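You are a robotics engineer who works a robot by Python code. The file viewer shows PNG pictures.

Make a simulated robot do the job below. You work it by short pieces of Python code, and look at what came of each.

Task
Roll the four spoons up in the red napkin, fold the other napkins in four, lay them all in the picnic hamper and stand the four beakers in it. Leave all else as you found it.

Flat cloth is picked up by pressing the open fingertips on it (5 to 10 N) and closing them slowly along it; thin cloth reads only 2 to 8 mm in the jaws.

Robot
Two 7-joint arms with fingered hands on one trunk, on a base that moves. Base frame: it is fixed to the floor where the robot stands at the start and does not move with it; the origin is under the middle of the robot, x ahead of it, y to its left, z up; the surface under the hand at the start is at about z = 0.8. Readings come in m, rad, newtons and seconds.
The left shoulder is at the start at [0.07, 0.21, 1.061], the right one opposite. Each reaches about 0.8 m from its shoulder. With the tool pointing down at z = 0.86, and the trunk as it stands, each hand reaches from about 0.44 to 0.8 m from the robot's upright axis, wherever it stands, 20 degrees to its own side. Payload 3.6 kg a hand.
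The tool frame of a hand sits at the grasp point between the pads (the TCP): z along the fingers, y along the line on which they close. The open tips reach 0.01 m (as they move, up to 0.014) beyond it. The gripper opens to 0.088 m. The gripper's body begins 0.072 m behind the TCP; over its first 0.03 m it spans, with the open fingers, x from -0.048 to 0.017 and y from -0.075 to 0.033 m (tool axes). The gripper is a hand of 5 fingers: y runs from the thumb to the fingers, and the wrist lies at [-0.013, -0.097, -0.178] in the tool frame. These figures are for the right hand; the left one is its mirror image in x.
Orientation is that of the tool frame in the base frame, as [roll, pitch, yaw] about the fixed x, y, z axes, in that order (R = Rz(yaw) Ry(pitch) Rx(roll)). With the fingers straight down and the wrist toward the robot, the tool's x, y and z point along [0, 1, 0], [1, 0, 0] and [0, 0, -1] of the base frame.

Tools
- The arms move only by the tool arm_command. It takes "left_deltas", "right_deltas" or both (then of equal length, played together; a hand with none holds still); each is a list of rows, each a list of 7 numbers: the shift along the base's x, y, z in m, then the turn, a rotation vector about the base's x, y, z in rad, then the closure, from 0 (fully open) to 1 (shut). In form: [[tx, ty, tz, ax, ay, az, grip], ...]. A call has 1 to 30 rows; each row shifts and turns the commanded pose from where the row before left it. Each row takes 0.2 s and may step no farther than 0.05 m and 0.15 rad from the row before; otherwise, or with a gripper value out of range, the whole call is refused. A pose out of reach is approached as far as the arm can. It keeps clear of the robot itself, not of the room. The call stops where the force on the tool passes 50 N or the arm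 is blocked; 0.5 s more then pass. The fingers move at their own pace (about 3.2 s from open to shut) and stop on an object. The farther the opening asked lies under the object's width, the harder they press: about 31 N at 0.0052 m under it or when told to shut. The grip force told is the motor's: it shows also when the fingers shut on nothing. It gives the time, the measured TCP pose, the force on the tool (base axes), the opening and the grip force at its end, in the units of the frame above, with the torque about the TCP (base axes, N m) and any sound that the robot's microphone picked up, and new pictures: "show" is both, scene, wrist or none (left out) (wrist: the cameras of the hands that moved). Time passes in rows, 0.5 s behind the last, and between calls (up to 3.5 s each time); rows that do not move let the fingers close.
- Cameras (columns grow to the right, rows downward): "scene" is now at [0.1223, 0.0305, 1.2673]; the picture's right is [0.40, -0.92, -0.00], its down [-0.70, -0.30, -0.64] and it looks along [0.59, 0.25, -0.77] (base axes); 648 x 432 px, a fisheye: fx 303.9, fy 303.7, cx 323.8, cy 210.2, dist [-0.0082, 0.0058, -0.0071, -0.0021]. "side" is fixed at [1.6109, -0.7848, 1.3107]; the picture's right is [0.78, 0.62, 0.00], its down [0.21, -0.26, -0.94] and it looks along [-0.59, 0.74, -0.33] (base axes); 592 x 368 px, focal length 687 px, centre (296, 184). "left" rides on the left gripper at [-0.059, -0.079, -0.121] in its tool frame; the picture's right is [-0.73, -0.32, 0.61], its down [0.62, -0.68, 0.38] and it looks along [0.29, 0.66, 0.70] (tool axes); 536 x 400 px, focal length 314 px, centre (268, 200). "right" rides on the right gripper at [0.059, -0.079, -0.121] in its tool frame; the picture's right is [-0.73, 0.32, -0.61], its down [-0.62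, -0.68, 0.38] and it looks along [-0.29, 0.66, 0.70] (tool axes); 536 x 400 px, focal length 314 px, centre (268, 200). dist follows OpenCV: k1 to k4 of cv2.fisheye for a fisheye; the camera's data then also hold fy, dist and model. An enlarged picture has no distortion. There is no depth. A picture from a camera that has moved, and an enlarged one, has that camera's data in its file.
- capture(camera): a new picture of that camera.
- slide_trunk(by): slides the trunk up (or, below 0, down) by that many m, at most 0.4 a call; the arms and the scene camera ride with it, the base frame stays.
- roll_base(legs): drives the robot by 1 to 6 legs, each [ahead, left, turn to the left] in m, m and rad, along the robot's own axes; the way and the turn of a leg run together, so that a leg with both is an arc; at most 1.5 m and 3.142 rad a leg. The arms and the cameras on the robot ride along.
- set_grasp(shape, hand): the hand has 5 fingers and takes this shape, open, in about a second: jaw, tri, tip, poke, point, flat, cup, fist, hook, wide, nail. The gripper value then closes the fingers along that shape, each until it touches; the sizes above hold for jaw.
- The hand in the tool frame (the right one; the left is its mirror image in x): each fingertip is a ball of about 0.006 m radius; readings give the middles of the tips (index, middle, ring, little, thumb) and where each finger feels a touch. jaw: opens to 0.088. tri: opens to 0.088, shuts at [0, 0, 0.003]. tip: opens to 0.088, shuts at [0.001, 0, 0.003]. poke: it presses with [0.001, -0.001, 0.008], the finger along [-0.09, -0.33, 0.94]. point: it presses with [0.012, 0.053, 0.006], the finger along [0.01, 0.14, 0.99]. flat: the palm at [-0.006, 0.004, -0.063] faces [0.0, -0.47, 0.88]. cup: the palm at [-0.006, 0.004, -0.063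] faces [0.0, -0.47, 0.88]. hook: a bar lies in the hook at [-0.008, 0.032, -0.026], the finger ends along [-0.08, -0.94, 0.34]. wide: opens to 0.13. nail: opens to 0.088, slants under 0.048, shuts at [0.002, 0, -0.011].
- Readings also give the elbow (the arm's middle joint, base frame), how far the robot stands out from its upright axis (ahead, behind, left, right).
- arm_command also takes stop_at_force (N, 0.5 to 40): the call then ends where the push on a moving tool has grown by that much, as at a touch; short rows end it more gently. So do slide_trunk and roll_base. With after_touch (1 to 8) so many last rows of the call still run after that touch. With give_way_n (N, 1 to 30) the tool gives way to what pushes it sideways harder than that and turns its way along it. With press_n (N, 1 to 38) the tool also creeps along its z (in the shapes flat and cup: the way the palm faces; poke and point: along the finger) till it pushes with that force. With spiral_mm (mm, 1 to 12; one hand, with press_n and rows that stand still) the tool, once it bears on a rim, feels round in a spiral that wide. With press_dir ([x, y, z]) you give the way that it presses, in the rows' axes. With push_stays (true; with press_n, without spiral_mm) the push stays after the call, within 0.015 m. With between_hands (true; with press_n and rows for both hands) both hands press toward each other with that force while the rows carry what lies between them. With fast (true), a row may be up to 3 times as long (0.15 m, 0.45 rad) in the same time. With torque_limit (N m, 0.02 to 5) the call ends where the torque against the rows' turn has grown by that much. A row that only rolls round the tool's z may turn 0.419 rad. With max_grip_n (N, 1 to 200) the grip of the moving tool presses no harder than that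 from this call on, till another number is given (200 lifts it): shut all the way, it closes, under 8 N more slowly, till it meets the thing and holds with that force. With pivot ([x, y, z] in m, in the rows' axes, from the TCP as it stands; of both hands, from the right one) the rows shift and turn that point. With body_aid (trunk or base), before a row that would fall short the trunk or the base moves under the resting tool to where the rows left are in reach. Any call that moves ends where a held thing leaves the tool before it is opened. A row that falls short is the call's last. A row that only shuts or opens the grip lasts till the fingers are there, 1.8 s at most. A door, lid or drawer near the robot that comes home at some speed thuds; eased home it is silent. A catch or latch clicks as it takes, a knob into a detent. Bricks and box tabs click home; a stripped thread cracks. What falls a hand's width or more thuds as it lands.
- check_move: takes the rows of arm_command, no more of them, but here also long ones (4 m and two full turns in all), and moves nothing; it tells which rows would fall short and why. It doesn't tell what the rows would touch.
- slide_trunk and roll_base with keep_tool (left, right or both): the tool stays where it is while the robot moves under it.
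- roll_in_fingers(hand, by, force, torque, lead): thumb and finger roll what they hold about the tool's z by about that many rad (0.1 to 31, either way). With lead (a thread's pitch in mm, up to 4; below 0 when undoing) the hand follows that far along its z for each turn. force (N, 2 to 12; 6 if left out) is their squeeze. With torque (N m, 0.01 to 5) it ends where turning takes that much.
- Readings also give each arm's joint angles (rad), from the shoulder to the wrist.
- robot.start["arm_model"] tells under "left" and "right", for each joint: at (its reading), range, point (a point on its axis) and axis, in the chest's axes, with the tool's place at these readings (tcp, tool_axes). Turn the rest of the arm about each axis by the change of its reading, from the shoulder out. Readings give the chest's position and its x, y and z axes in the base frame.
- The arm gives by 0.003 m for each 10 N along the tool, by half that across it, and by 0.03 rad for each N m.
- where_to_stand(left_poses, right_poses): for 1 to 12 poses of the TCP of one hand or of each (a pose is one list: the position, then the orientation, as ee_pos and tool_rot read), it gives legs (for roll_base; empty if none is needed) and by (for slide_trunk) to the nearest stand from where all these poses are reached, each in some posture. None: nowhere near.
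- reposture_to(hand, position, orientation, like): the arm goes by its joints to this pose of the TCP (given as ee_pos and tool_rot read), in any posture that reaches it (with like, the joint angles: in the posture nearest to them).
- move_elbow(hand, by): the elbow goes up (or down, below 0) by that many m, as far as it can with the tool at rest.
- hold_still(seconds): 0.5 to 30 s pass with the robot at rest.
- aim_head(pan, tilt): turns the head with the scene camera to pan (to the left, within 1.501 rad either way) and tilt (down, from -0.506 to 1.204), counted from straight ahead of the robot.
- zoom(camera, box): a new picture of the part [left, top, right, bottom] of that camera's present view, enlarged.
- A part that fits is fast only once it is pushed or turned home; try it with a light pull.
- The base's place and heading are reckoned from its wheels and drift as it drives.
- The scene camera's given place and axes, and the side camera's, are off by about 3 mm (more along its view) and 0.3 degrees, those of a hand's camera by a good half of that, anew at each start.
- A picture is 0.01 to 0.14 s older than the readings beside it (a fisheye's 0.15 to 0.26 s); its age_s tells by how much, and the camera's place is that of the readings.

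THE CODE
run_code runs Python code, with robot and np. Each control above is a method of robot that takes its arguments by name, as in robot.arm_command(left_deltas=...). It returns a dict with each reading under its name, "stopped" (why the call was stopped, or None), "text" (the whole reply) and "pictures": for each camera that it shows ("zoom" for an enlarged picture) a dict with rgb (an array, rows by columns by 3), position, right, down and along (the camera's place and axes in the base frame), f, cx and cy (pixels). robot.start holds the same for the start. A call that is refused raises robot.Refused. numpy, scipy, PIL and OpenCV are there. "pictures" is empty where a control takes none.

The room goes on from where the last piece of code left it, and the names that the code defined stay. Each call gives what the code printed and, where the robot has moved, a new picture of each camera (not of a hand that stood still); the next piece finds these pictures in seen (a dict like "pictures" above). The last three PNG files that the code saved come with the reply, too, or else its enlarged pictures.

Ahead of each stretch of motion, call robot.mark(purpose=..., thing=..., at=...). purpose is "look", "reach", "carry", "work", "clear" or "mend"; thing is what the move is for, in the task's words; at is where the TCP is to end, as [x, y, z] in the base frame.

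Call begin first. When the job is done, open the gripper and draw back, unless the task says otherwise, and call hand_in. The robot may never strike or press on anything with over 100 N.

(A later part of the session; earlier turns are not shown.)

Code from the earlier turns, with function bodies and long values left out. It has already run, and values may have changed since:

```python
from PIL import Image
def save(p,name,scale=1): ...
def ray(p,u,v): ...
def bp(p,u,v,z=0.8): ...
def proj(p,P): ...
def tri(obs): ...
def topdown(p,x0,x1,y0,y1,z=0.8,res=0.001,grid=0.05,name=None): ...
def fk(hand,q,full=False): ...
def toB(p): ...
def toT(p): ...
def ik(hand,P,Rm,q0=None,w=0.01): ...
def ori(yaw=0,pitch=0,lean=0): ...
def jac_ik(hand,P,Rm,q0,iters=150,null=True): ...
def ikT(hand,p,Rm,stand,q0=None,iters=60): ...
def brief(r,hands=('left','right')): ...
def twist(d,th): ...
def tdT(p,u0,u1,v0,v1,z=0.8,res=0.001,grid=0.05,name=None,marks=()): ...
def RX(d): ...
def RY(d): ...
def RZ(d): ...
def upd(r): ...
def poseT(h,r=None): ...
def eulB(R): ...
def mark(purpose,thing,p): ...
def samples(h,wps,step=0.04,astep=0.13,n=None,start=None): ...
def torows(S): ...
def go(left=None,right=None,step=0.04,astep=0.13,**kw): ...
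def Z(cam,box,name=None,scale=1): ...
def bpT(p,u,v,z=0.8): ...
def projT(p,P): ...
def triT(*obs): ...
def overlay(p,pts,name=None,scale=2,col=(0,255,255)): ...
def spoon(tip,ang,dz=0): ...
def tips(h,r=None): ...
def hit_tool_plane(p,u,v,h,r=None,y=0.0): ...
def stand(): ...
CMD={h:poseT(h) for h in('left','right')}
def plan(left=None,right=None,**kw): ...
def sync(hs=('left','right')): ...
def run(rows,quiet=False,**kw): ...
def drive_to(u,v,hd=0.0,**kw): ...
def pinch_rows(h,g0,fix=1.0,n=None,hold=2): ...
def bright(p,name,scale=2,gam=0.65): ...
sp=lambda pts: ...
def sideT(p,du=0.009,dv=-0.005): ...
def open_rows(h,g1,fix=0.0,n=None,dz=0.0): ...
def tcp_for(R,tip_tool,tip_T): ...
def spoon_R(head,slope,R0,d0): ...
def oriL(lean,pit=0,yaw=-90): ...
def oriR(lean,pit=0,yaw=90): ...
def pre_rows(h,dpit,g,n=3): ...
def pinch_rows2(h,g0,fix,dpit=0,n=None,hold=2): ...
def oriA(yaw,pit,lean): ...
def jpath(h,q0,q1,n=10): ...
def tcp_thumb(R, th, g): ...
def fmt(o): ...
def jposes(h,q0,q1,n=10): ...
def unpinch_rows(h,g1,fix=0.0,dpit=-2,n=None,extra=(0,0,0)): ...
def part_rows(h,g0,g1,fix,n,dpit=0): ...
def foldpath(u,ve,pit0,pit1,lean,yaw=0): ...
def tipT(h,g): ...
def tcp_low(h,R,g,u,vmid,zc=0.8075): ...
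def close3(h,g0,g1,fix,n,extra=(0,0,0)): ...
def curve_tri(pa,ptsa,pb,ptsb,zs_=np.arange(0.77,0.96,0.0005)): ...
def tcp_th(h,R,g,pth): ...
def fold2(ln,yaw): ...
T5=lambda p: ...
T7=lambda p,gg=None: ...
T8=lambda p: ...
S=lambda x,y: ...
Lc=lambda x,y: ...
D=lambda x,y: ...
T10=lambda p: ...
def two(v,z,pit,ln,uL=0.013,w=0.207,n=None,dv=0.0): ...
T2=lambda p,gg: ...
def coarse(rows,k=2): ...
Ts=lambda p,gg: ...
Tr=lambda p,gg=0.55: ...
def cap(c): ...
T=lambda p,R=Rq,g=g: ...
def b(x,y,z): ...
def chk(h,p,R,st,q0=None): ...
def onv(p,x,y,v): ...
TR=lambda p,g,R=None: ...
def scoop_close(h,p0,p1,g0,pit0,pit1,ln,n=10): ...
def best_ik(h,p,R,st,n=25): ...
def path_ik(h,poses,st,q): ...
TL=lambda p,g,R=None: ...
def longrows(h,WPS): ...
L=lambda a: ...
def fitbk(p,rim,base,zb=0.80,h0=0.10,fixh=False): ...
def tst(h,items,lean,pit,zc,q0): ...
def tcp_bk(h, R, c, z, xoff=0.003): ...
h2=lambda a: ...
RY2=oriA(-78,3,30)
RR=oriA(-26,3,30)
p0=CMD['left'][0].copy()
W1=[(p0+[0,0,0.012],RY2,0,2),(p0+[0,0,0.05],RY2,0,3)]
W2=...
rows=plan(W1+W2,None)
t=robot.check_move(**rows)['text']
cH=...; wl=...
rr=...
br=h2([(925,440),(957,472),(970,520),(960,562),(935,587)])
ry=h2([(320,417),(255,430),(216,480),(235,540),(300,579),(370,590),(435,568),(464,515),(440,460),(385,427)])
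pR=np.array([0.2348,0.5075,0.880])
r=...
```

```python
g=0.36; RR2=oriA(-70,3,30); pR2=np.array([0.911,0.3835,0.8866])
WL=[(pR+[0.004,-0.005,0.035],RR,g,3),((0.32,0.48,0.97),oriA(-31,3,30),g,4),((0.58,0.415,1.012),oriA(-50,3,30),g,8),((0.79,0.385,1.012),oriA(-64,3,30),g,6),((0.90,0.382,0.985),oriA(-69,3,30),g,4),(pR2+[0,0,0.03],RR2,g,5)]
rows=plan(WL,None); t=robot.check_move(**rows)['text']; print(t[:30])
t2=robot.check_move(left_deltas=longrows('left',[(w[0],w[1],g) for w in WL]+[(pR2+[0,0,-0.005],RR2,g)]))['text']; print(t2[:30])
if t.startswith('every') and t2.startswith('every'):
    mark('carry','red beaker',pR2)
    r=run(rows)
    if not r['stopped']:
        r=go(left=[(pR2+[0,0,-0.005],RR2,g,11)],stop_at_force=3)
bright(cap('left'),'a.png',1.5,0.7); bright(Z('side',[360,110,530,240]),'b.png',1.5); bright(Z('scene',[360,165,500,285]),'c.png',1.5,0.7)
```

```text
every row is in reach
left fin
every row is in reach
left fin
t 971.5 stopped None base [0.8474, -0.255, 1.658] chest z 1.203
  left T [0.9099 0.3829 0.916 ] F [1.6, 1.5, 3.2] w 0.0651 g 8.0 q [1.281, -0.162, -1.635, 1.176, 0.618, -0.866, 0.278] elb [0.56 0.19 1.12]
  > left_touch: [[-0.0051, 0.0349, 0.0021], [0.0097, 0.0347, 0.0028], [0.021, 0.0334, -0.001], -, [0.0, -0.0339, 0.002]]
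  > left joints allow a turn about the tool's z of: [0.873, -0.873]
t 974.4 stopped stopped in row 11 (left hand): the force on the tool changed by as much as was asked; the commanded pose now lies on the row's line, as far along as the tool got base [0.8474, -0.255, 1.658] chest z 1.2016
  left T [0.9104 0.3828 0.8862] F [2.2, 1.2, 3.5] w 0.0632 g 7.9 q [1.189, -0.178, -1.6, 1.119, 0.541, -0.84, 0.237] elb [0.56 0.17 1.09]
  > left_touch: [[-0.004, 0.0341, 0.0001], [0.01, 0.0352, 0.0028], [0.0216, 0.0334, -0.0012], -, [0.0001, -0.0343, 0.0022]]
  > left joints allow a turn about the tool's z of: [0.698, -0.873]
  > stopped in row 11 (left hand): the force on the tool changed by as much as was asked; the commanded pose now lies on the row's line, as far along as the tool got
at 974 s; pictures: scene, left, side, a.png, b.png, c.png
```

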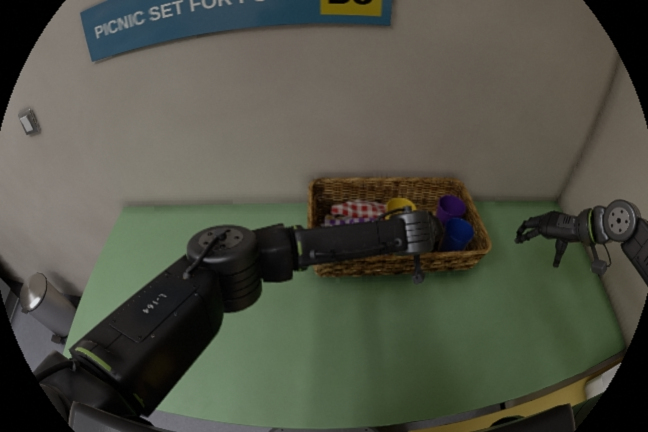

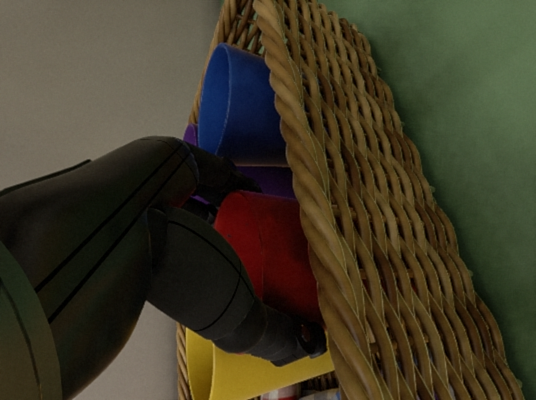

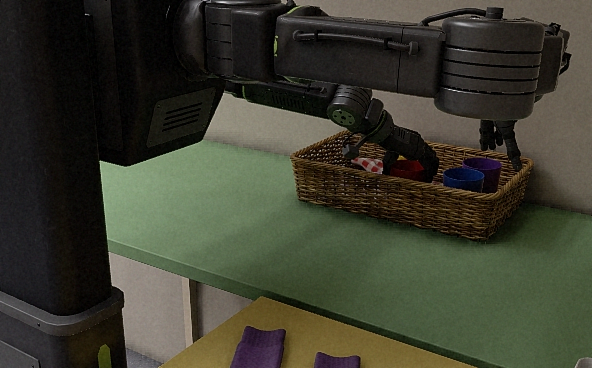

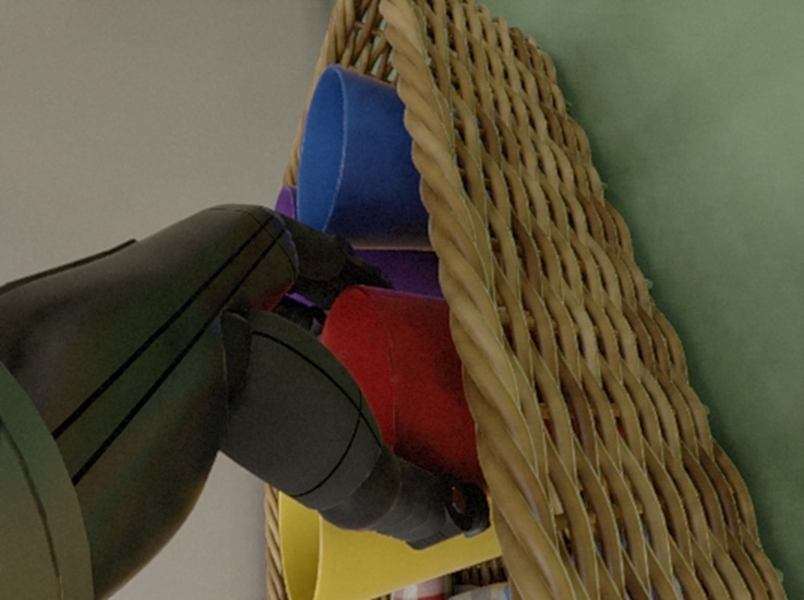

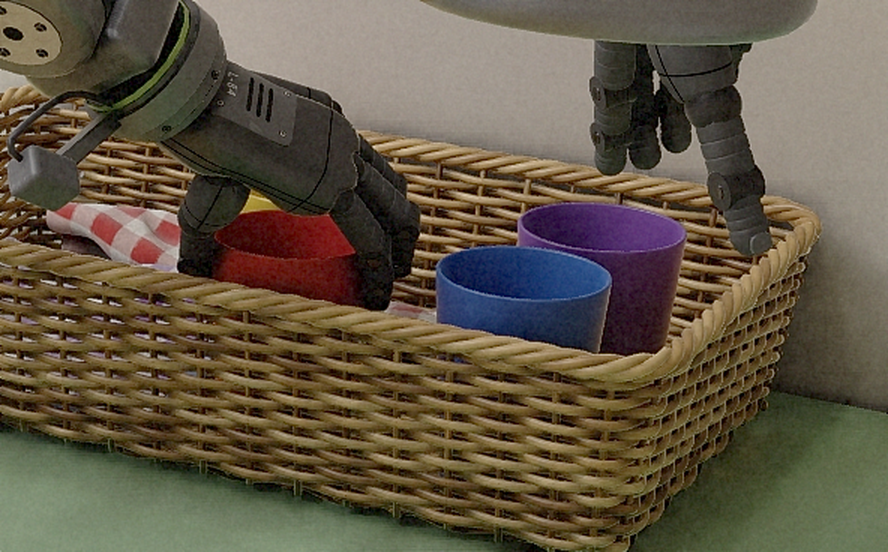

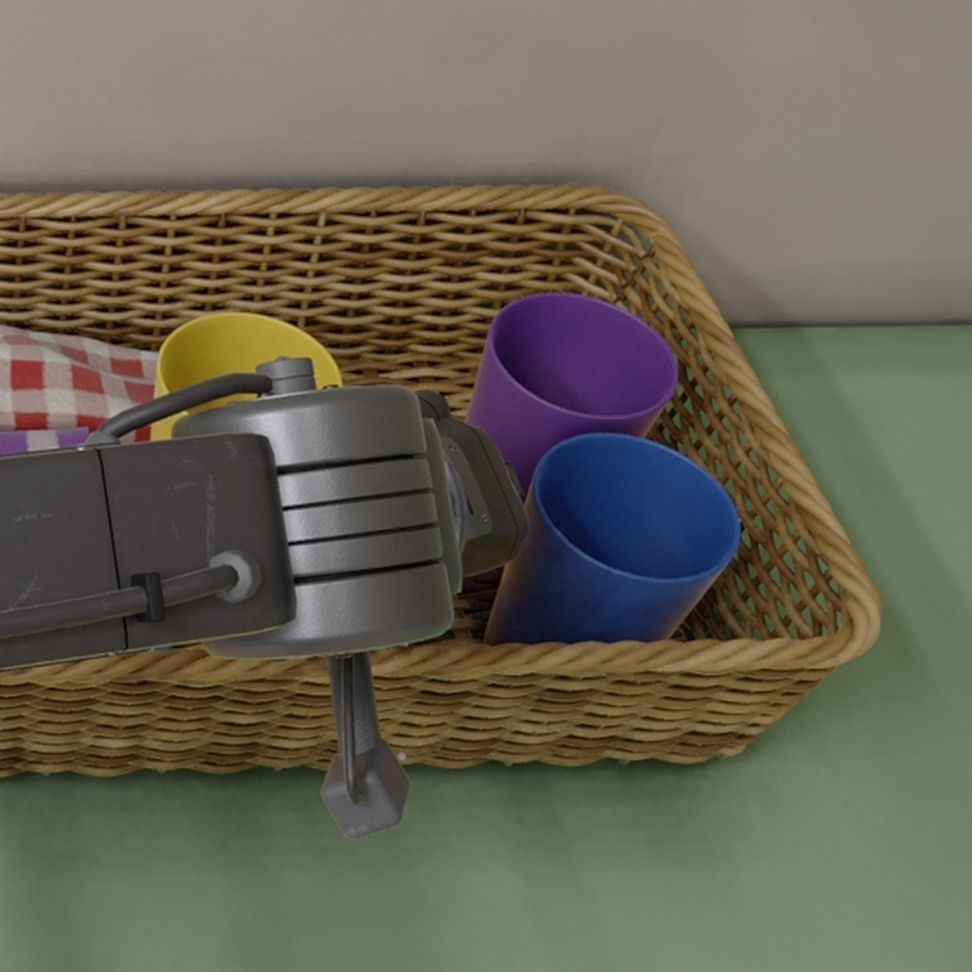

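```python
p0=CMD['left'][0].copy()
W1=[(p0+[0,0,0.012],RR2,0.07,2),(p0+[0,0,0.05],RR2,0.07,3),((0.84,0.36,0.98),oriA(-64,3,27),0,3),((0.62,0.30,1.0),oriA(-40,2,15),0,7),((0.46,0.27,1.0),oriA(-20,0,5),0,6)]
rows=plan(W1,None); t=robot.check_move(**rows)['text']; print(t[:100])
if t.startswith('every'):
    mark('clear','red beaker',(0.46,0.27,1.0))
    r=run({'left_deltas':[[0,0,0,0,0,0,0.07]]},quiet=True); print(r['left_gripper_width'])
    r=run(rows)
    cH=Z('scene',[305,160,500,290]); bright(cH,'a.png',2,0.7); sH=Z('side',[280,110,540,250]); bright(sH,'b.png',2,0.7)
```

```text
every row is in reach
left fingertips at the last pose, as now bent (base frame): [[0.592, 0.196, 0.
0.081
t 981.2 stopped None base [0.8474, -0.255, 1.658] chest z 1.2014
  left T [0.4595 0.2693 1.0013] F [1.2, -0.8, 1.0] w 0.0826 g 0.0 q [1.466, 1.321, -1.543, 2.365, 0.984, -1.112, 0.799] elb [0.19 0.   1.19]
  > left joints allow a turn about the tool's z of: [2.443, -0.349]
at 981 s; pictures: scene, left, side, a.png, b.png
```

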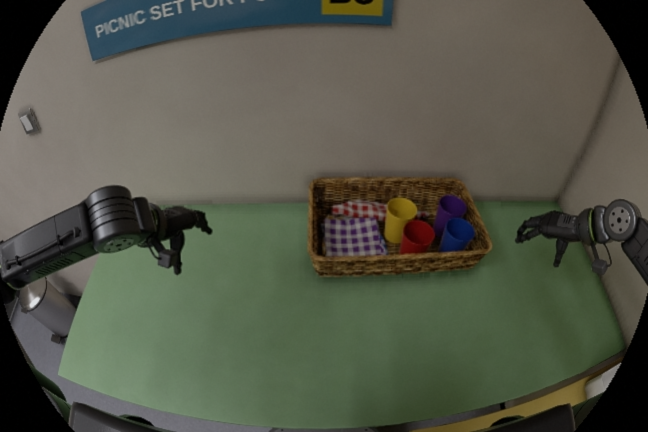

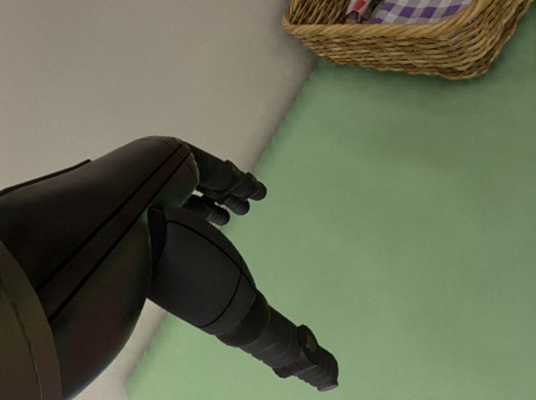

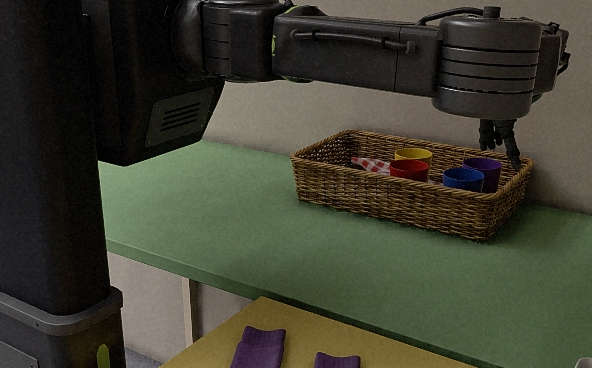

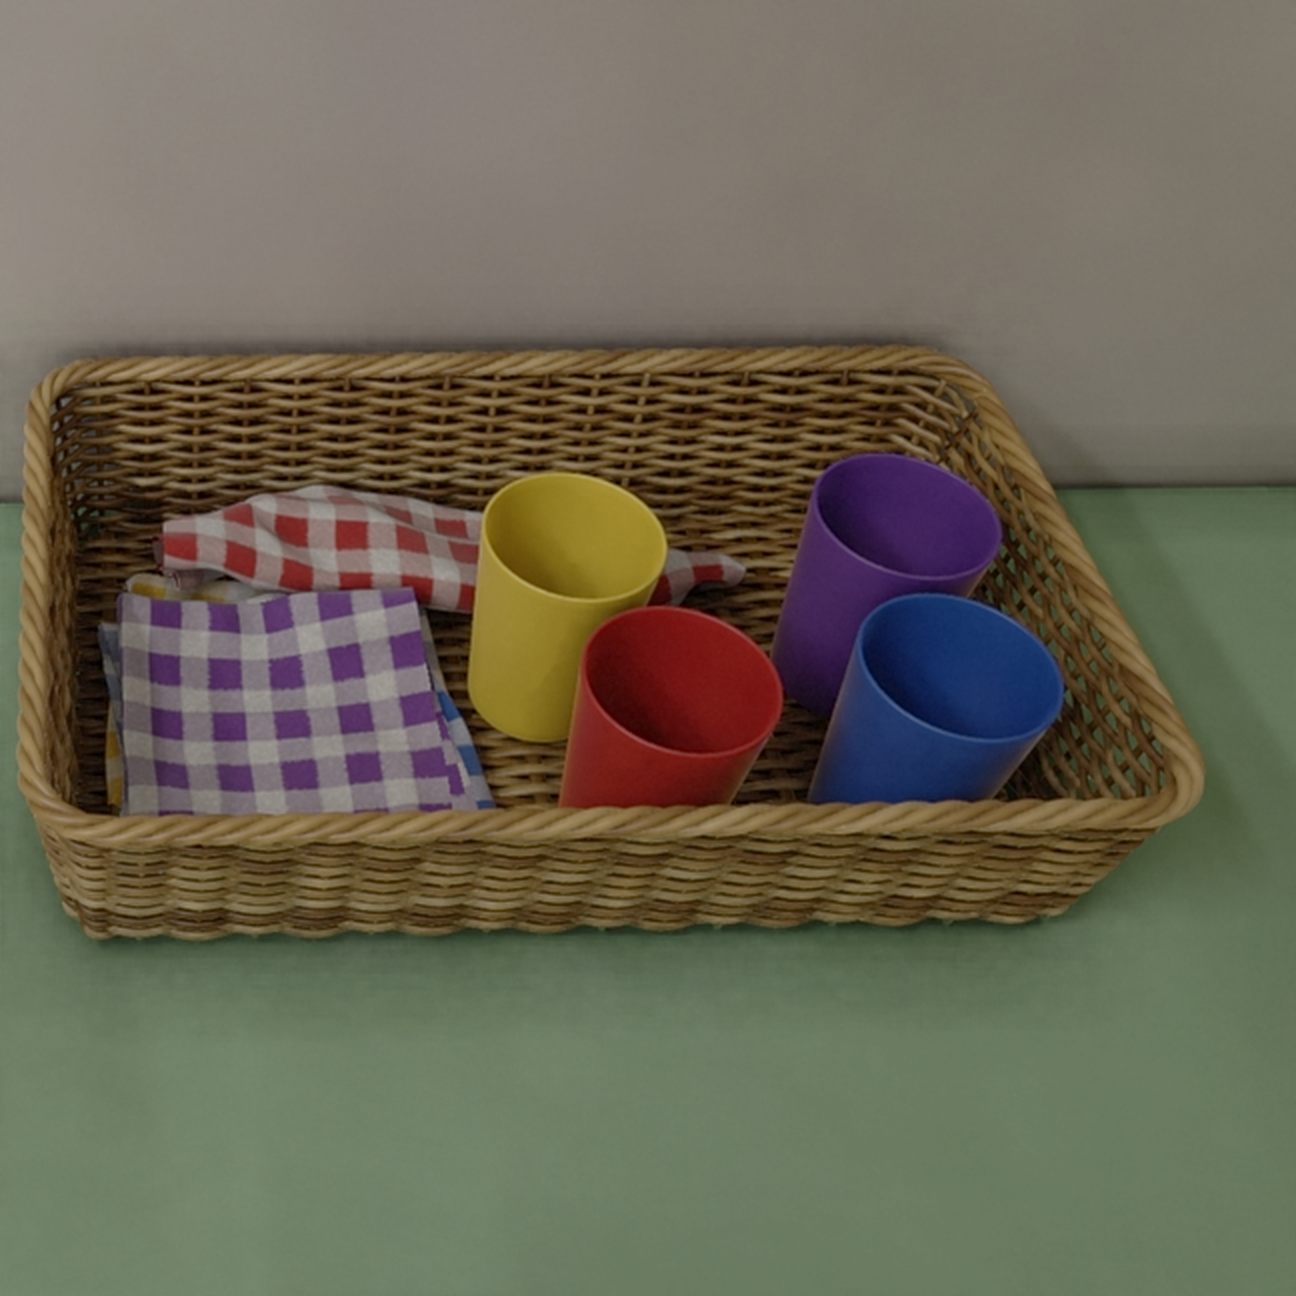

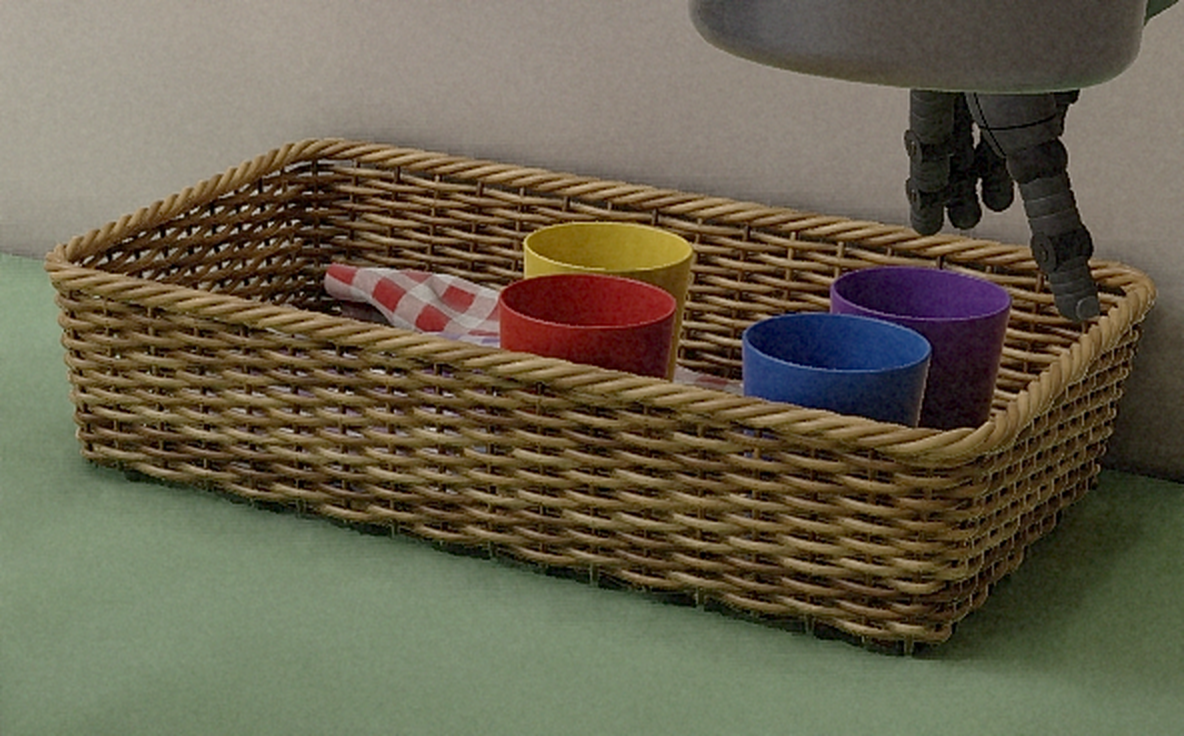

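```python
bright(Z('scene',[318,190,392,240]),'a.png',1.5,0.65)
s0=robot.start['pictures']['side']['rgb']; s1=cap('side')['rgb']
Image.fromarray(np.vstack([np.asarray(s0),np.asarray(s1)]).astype(np.uint8)).resize((888,1104),Image.LANCZOS).save('b.png')
bright(Z('left',[310,0,440,60]),'c.png',1.5,0.6)
```

```text
at 981 s; pictures: a.png, b.png, c.png
```

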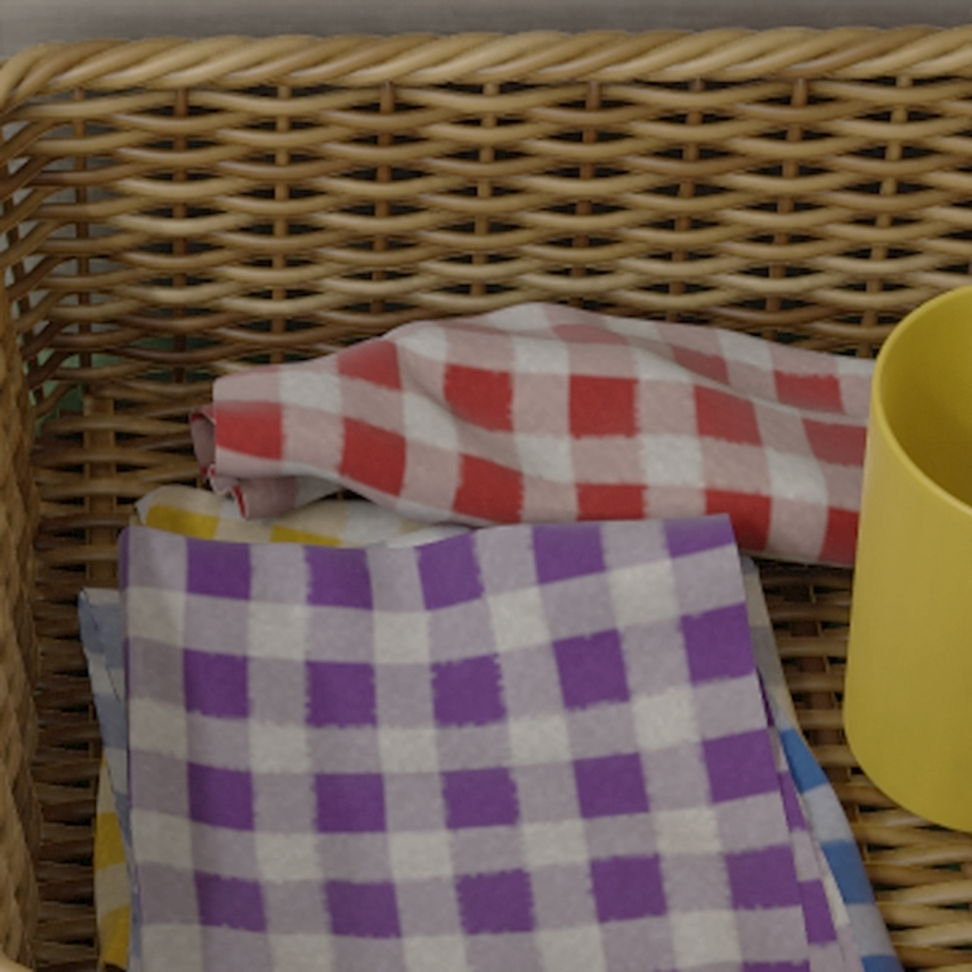

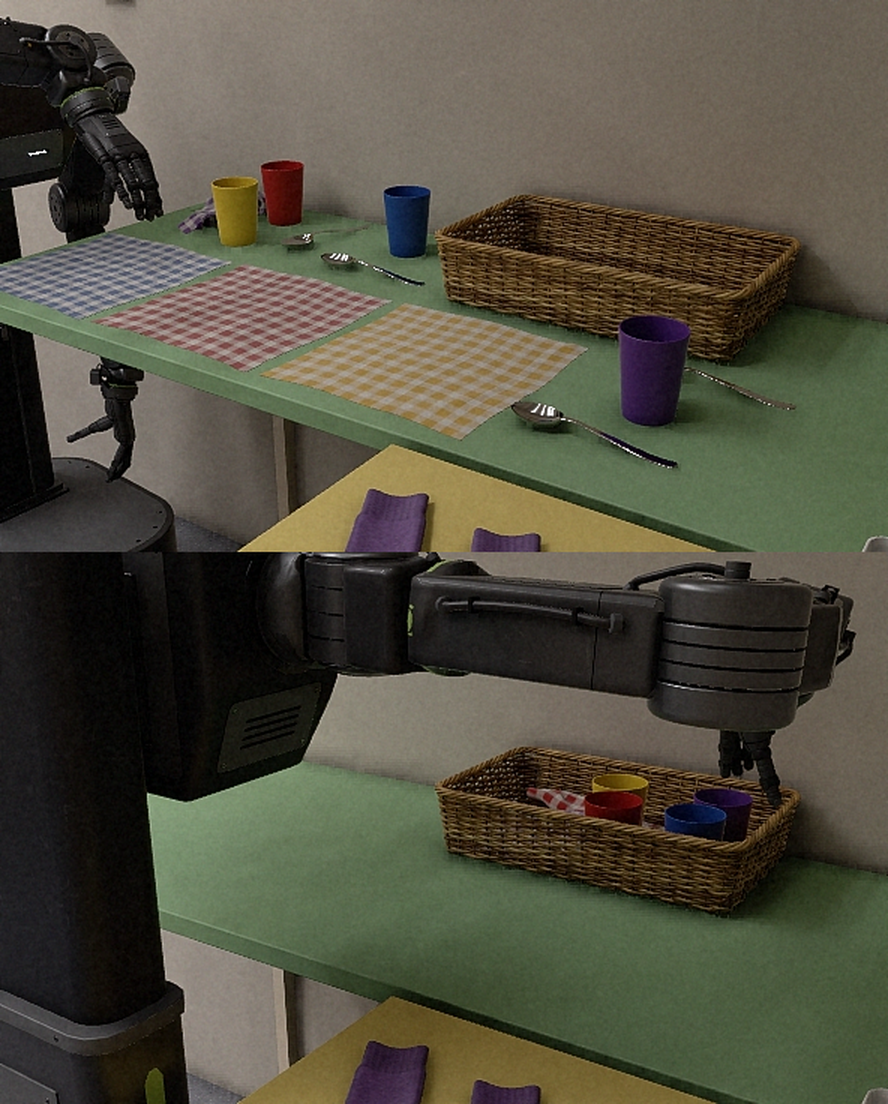

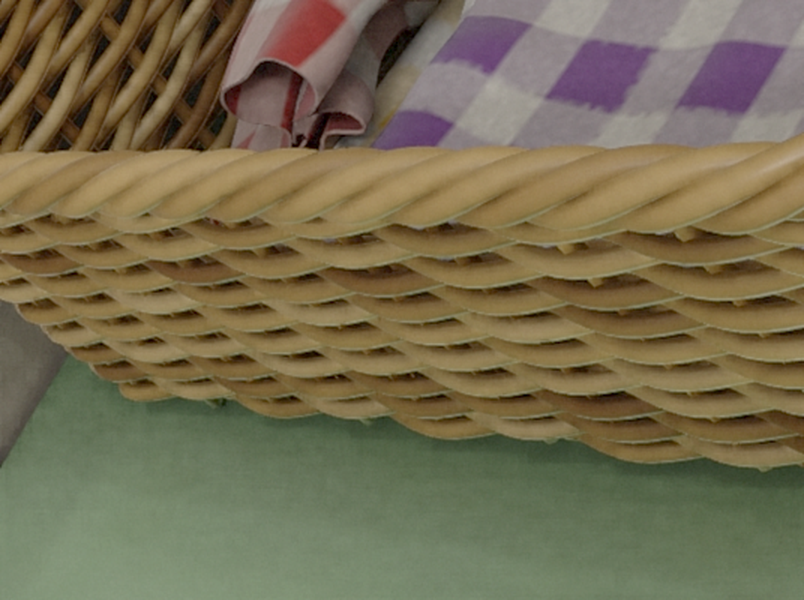

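Request:
hand_in()

```text
Handed in.
```

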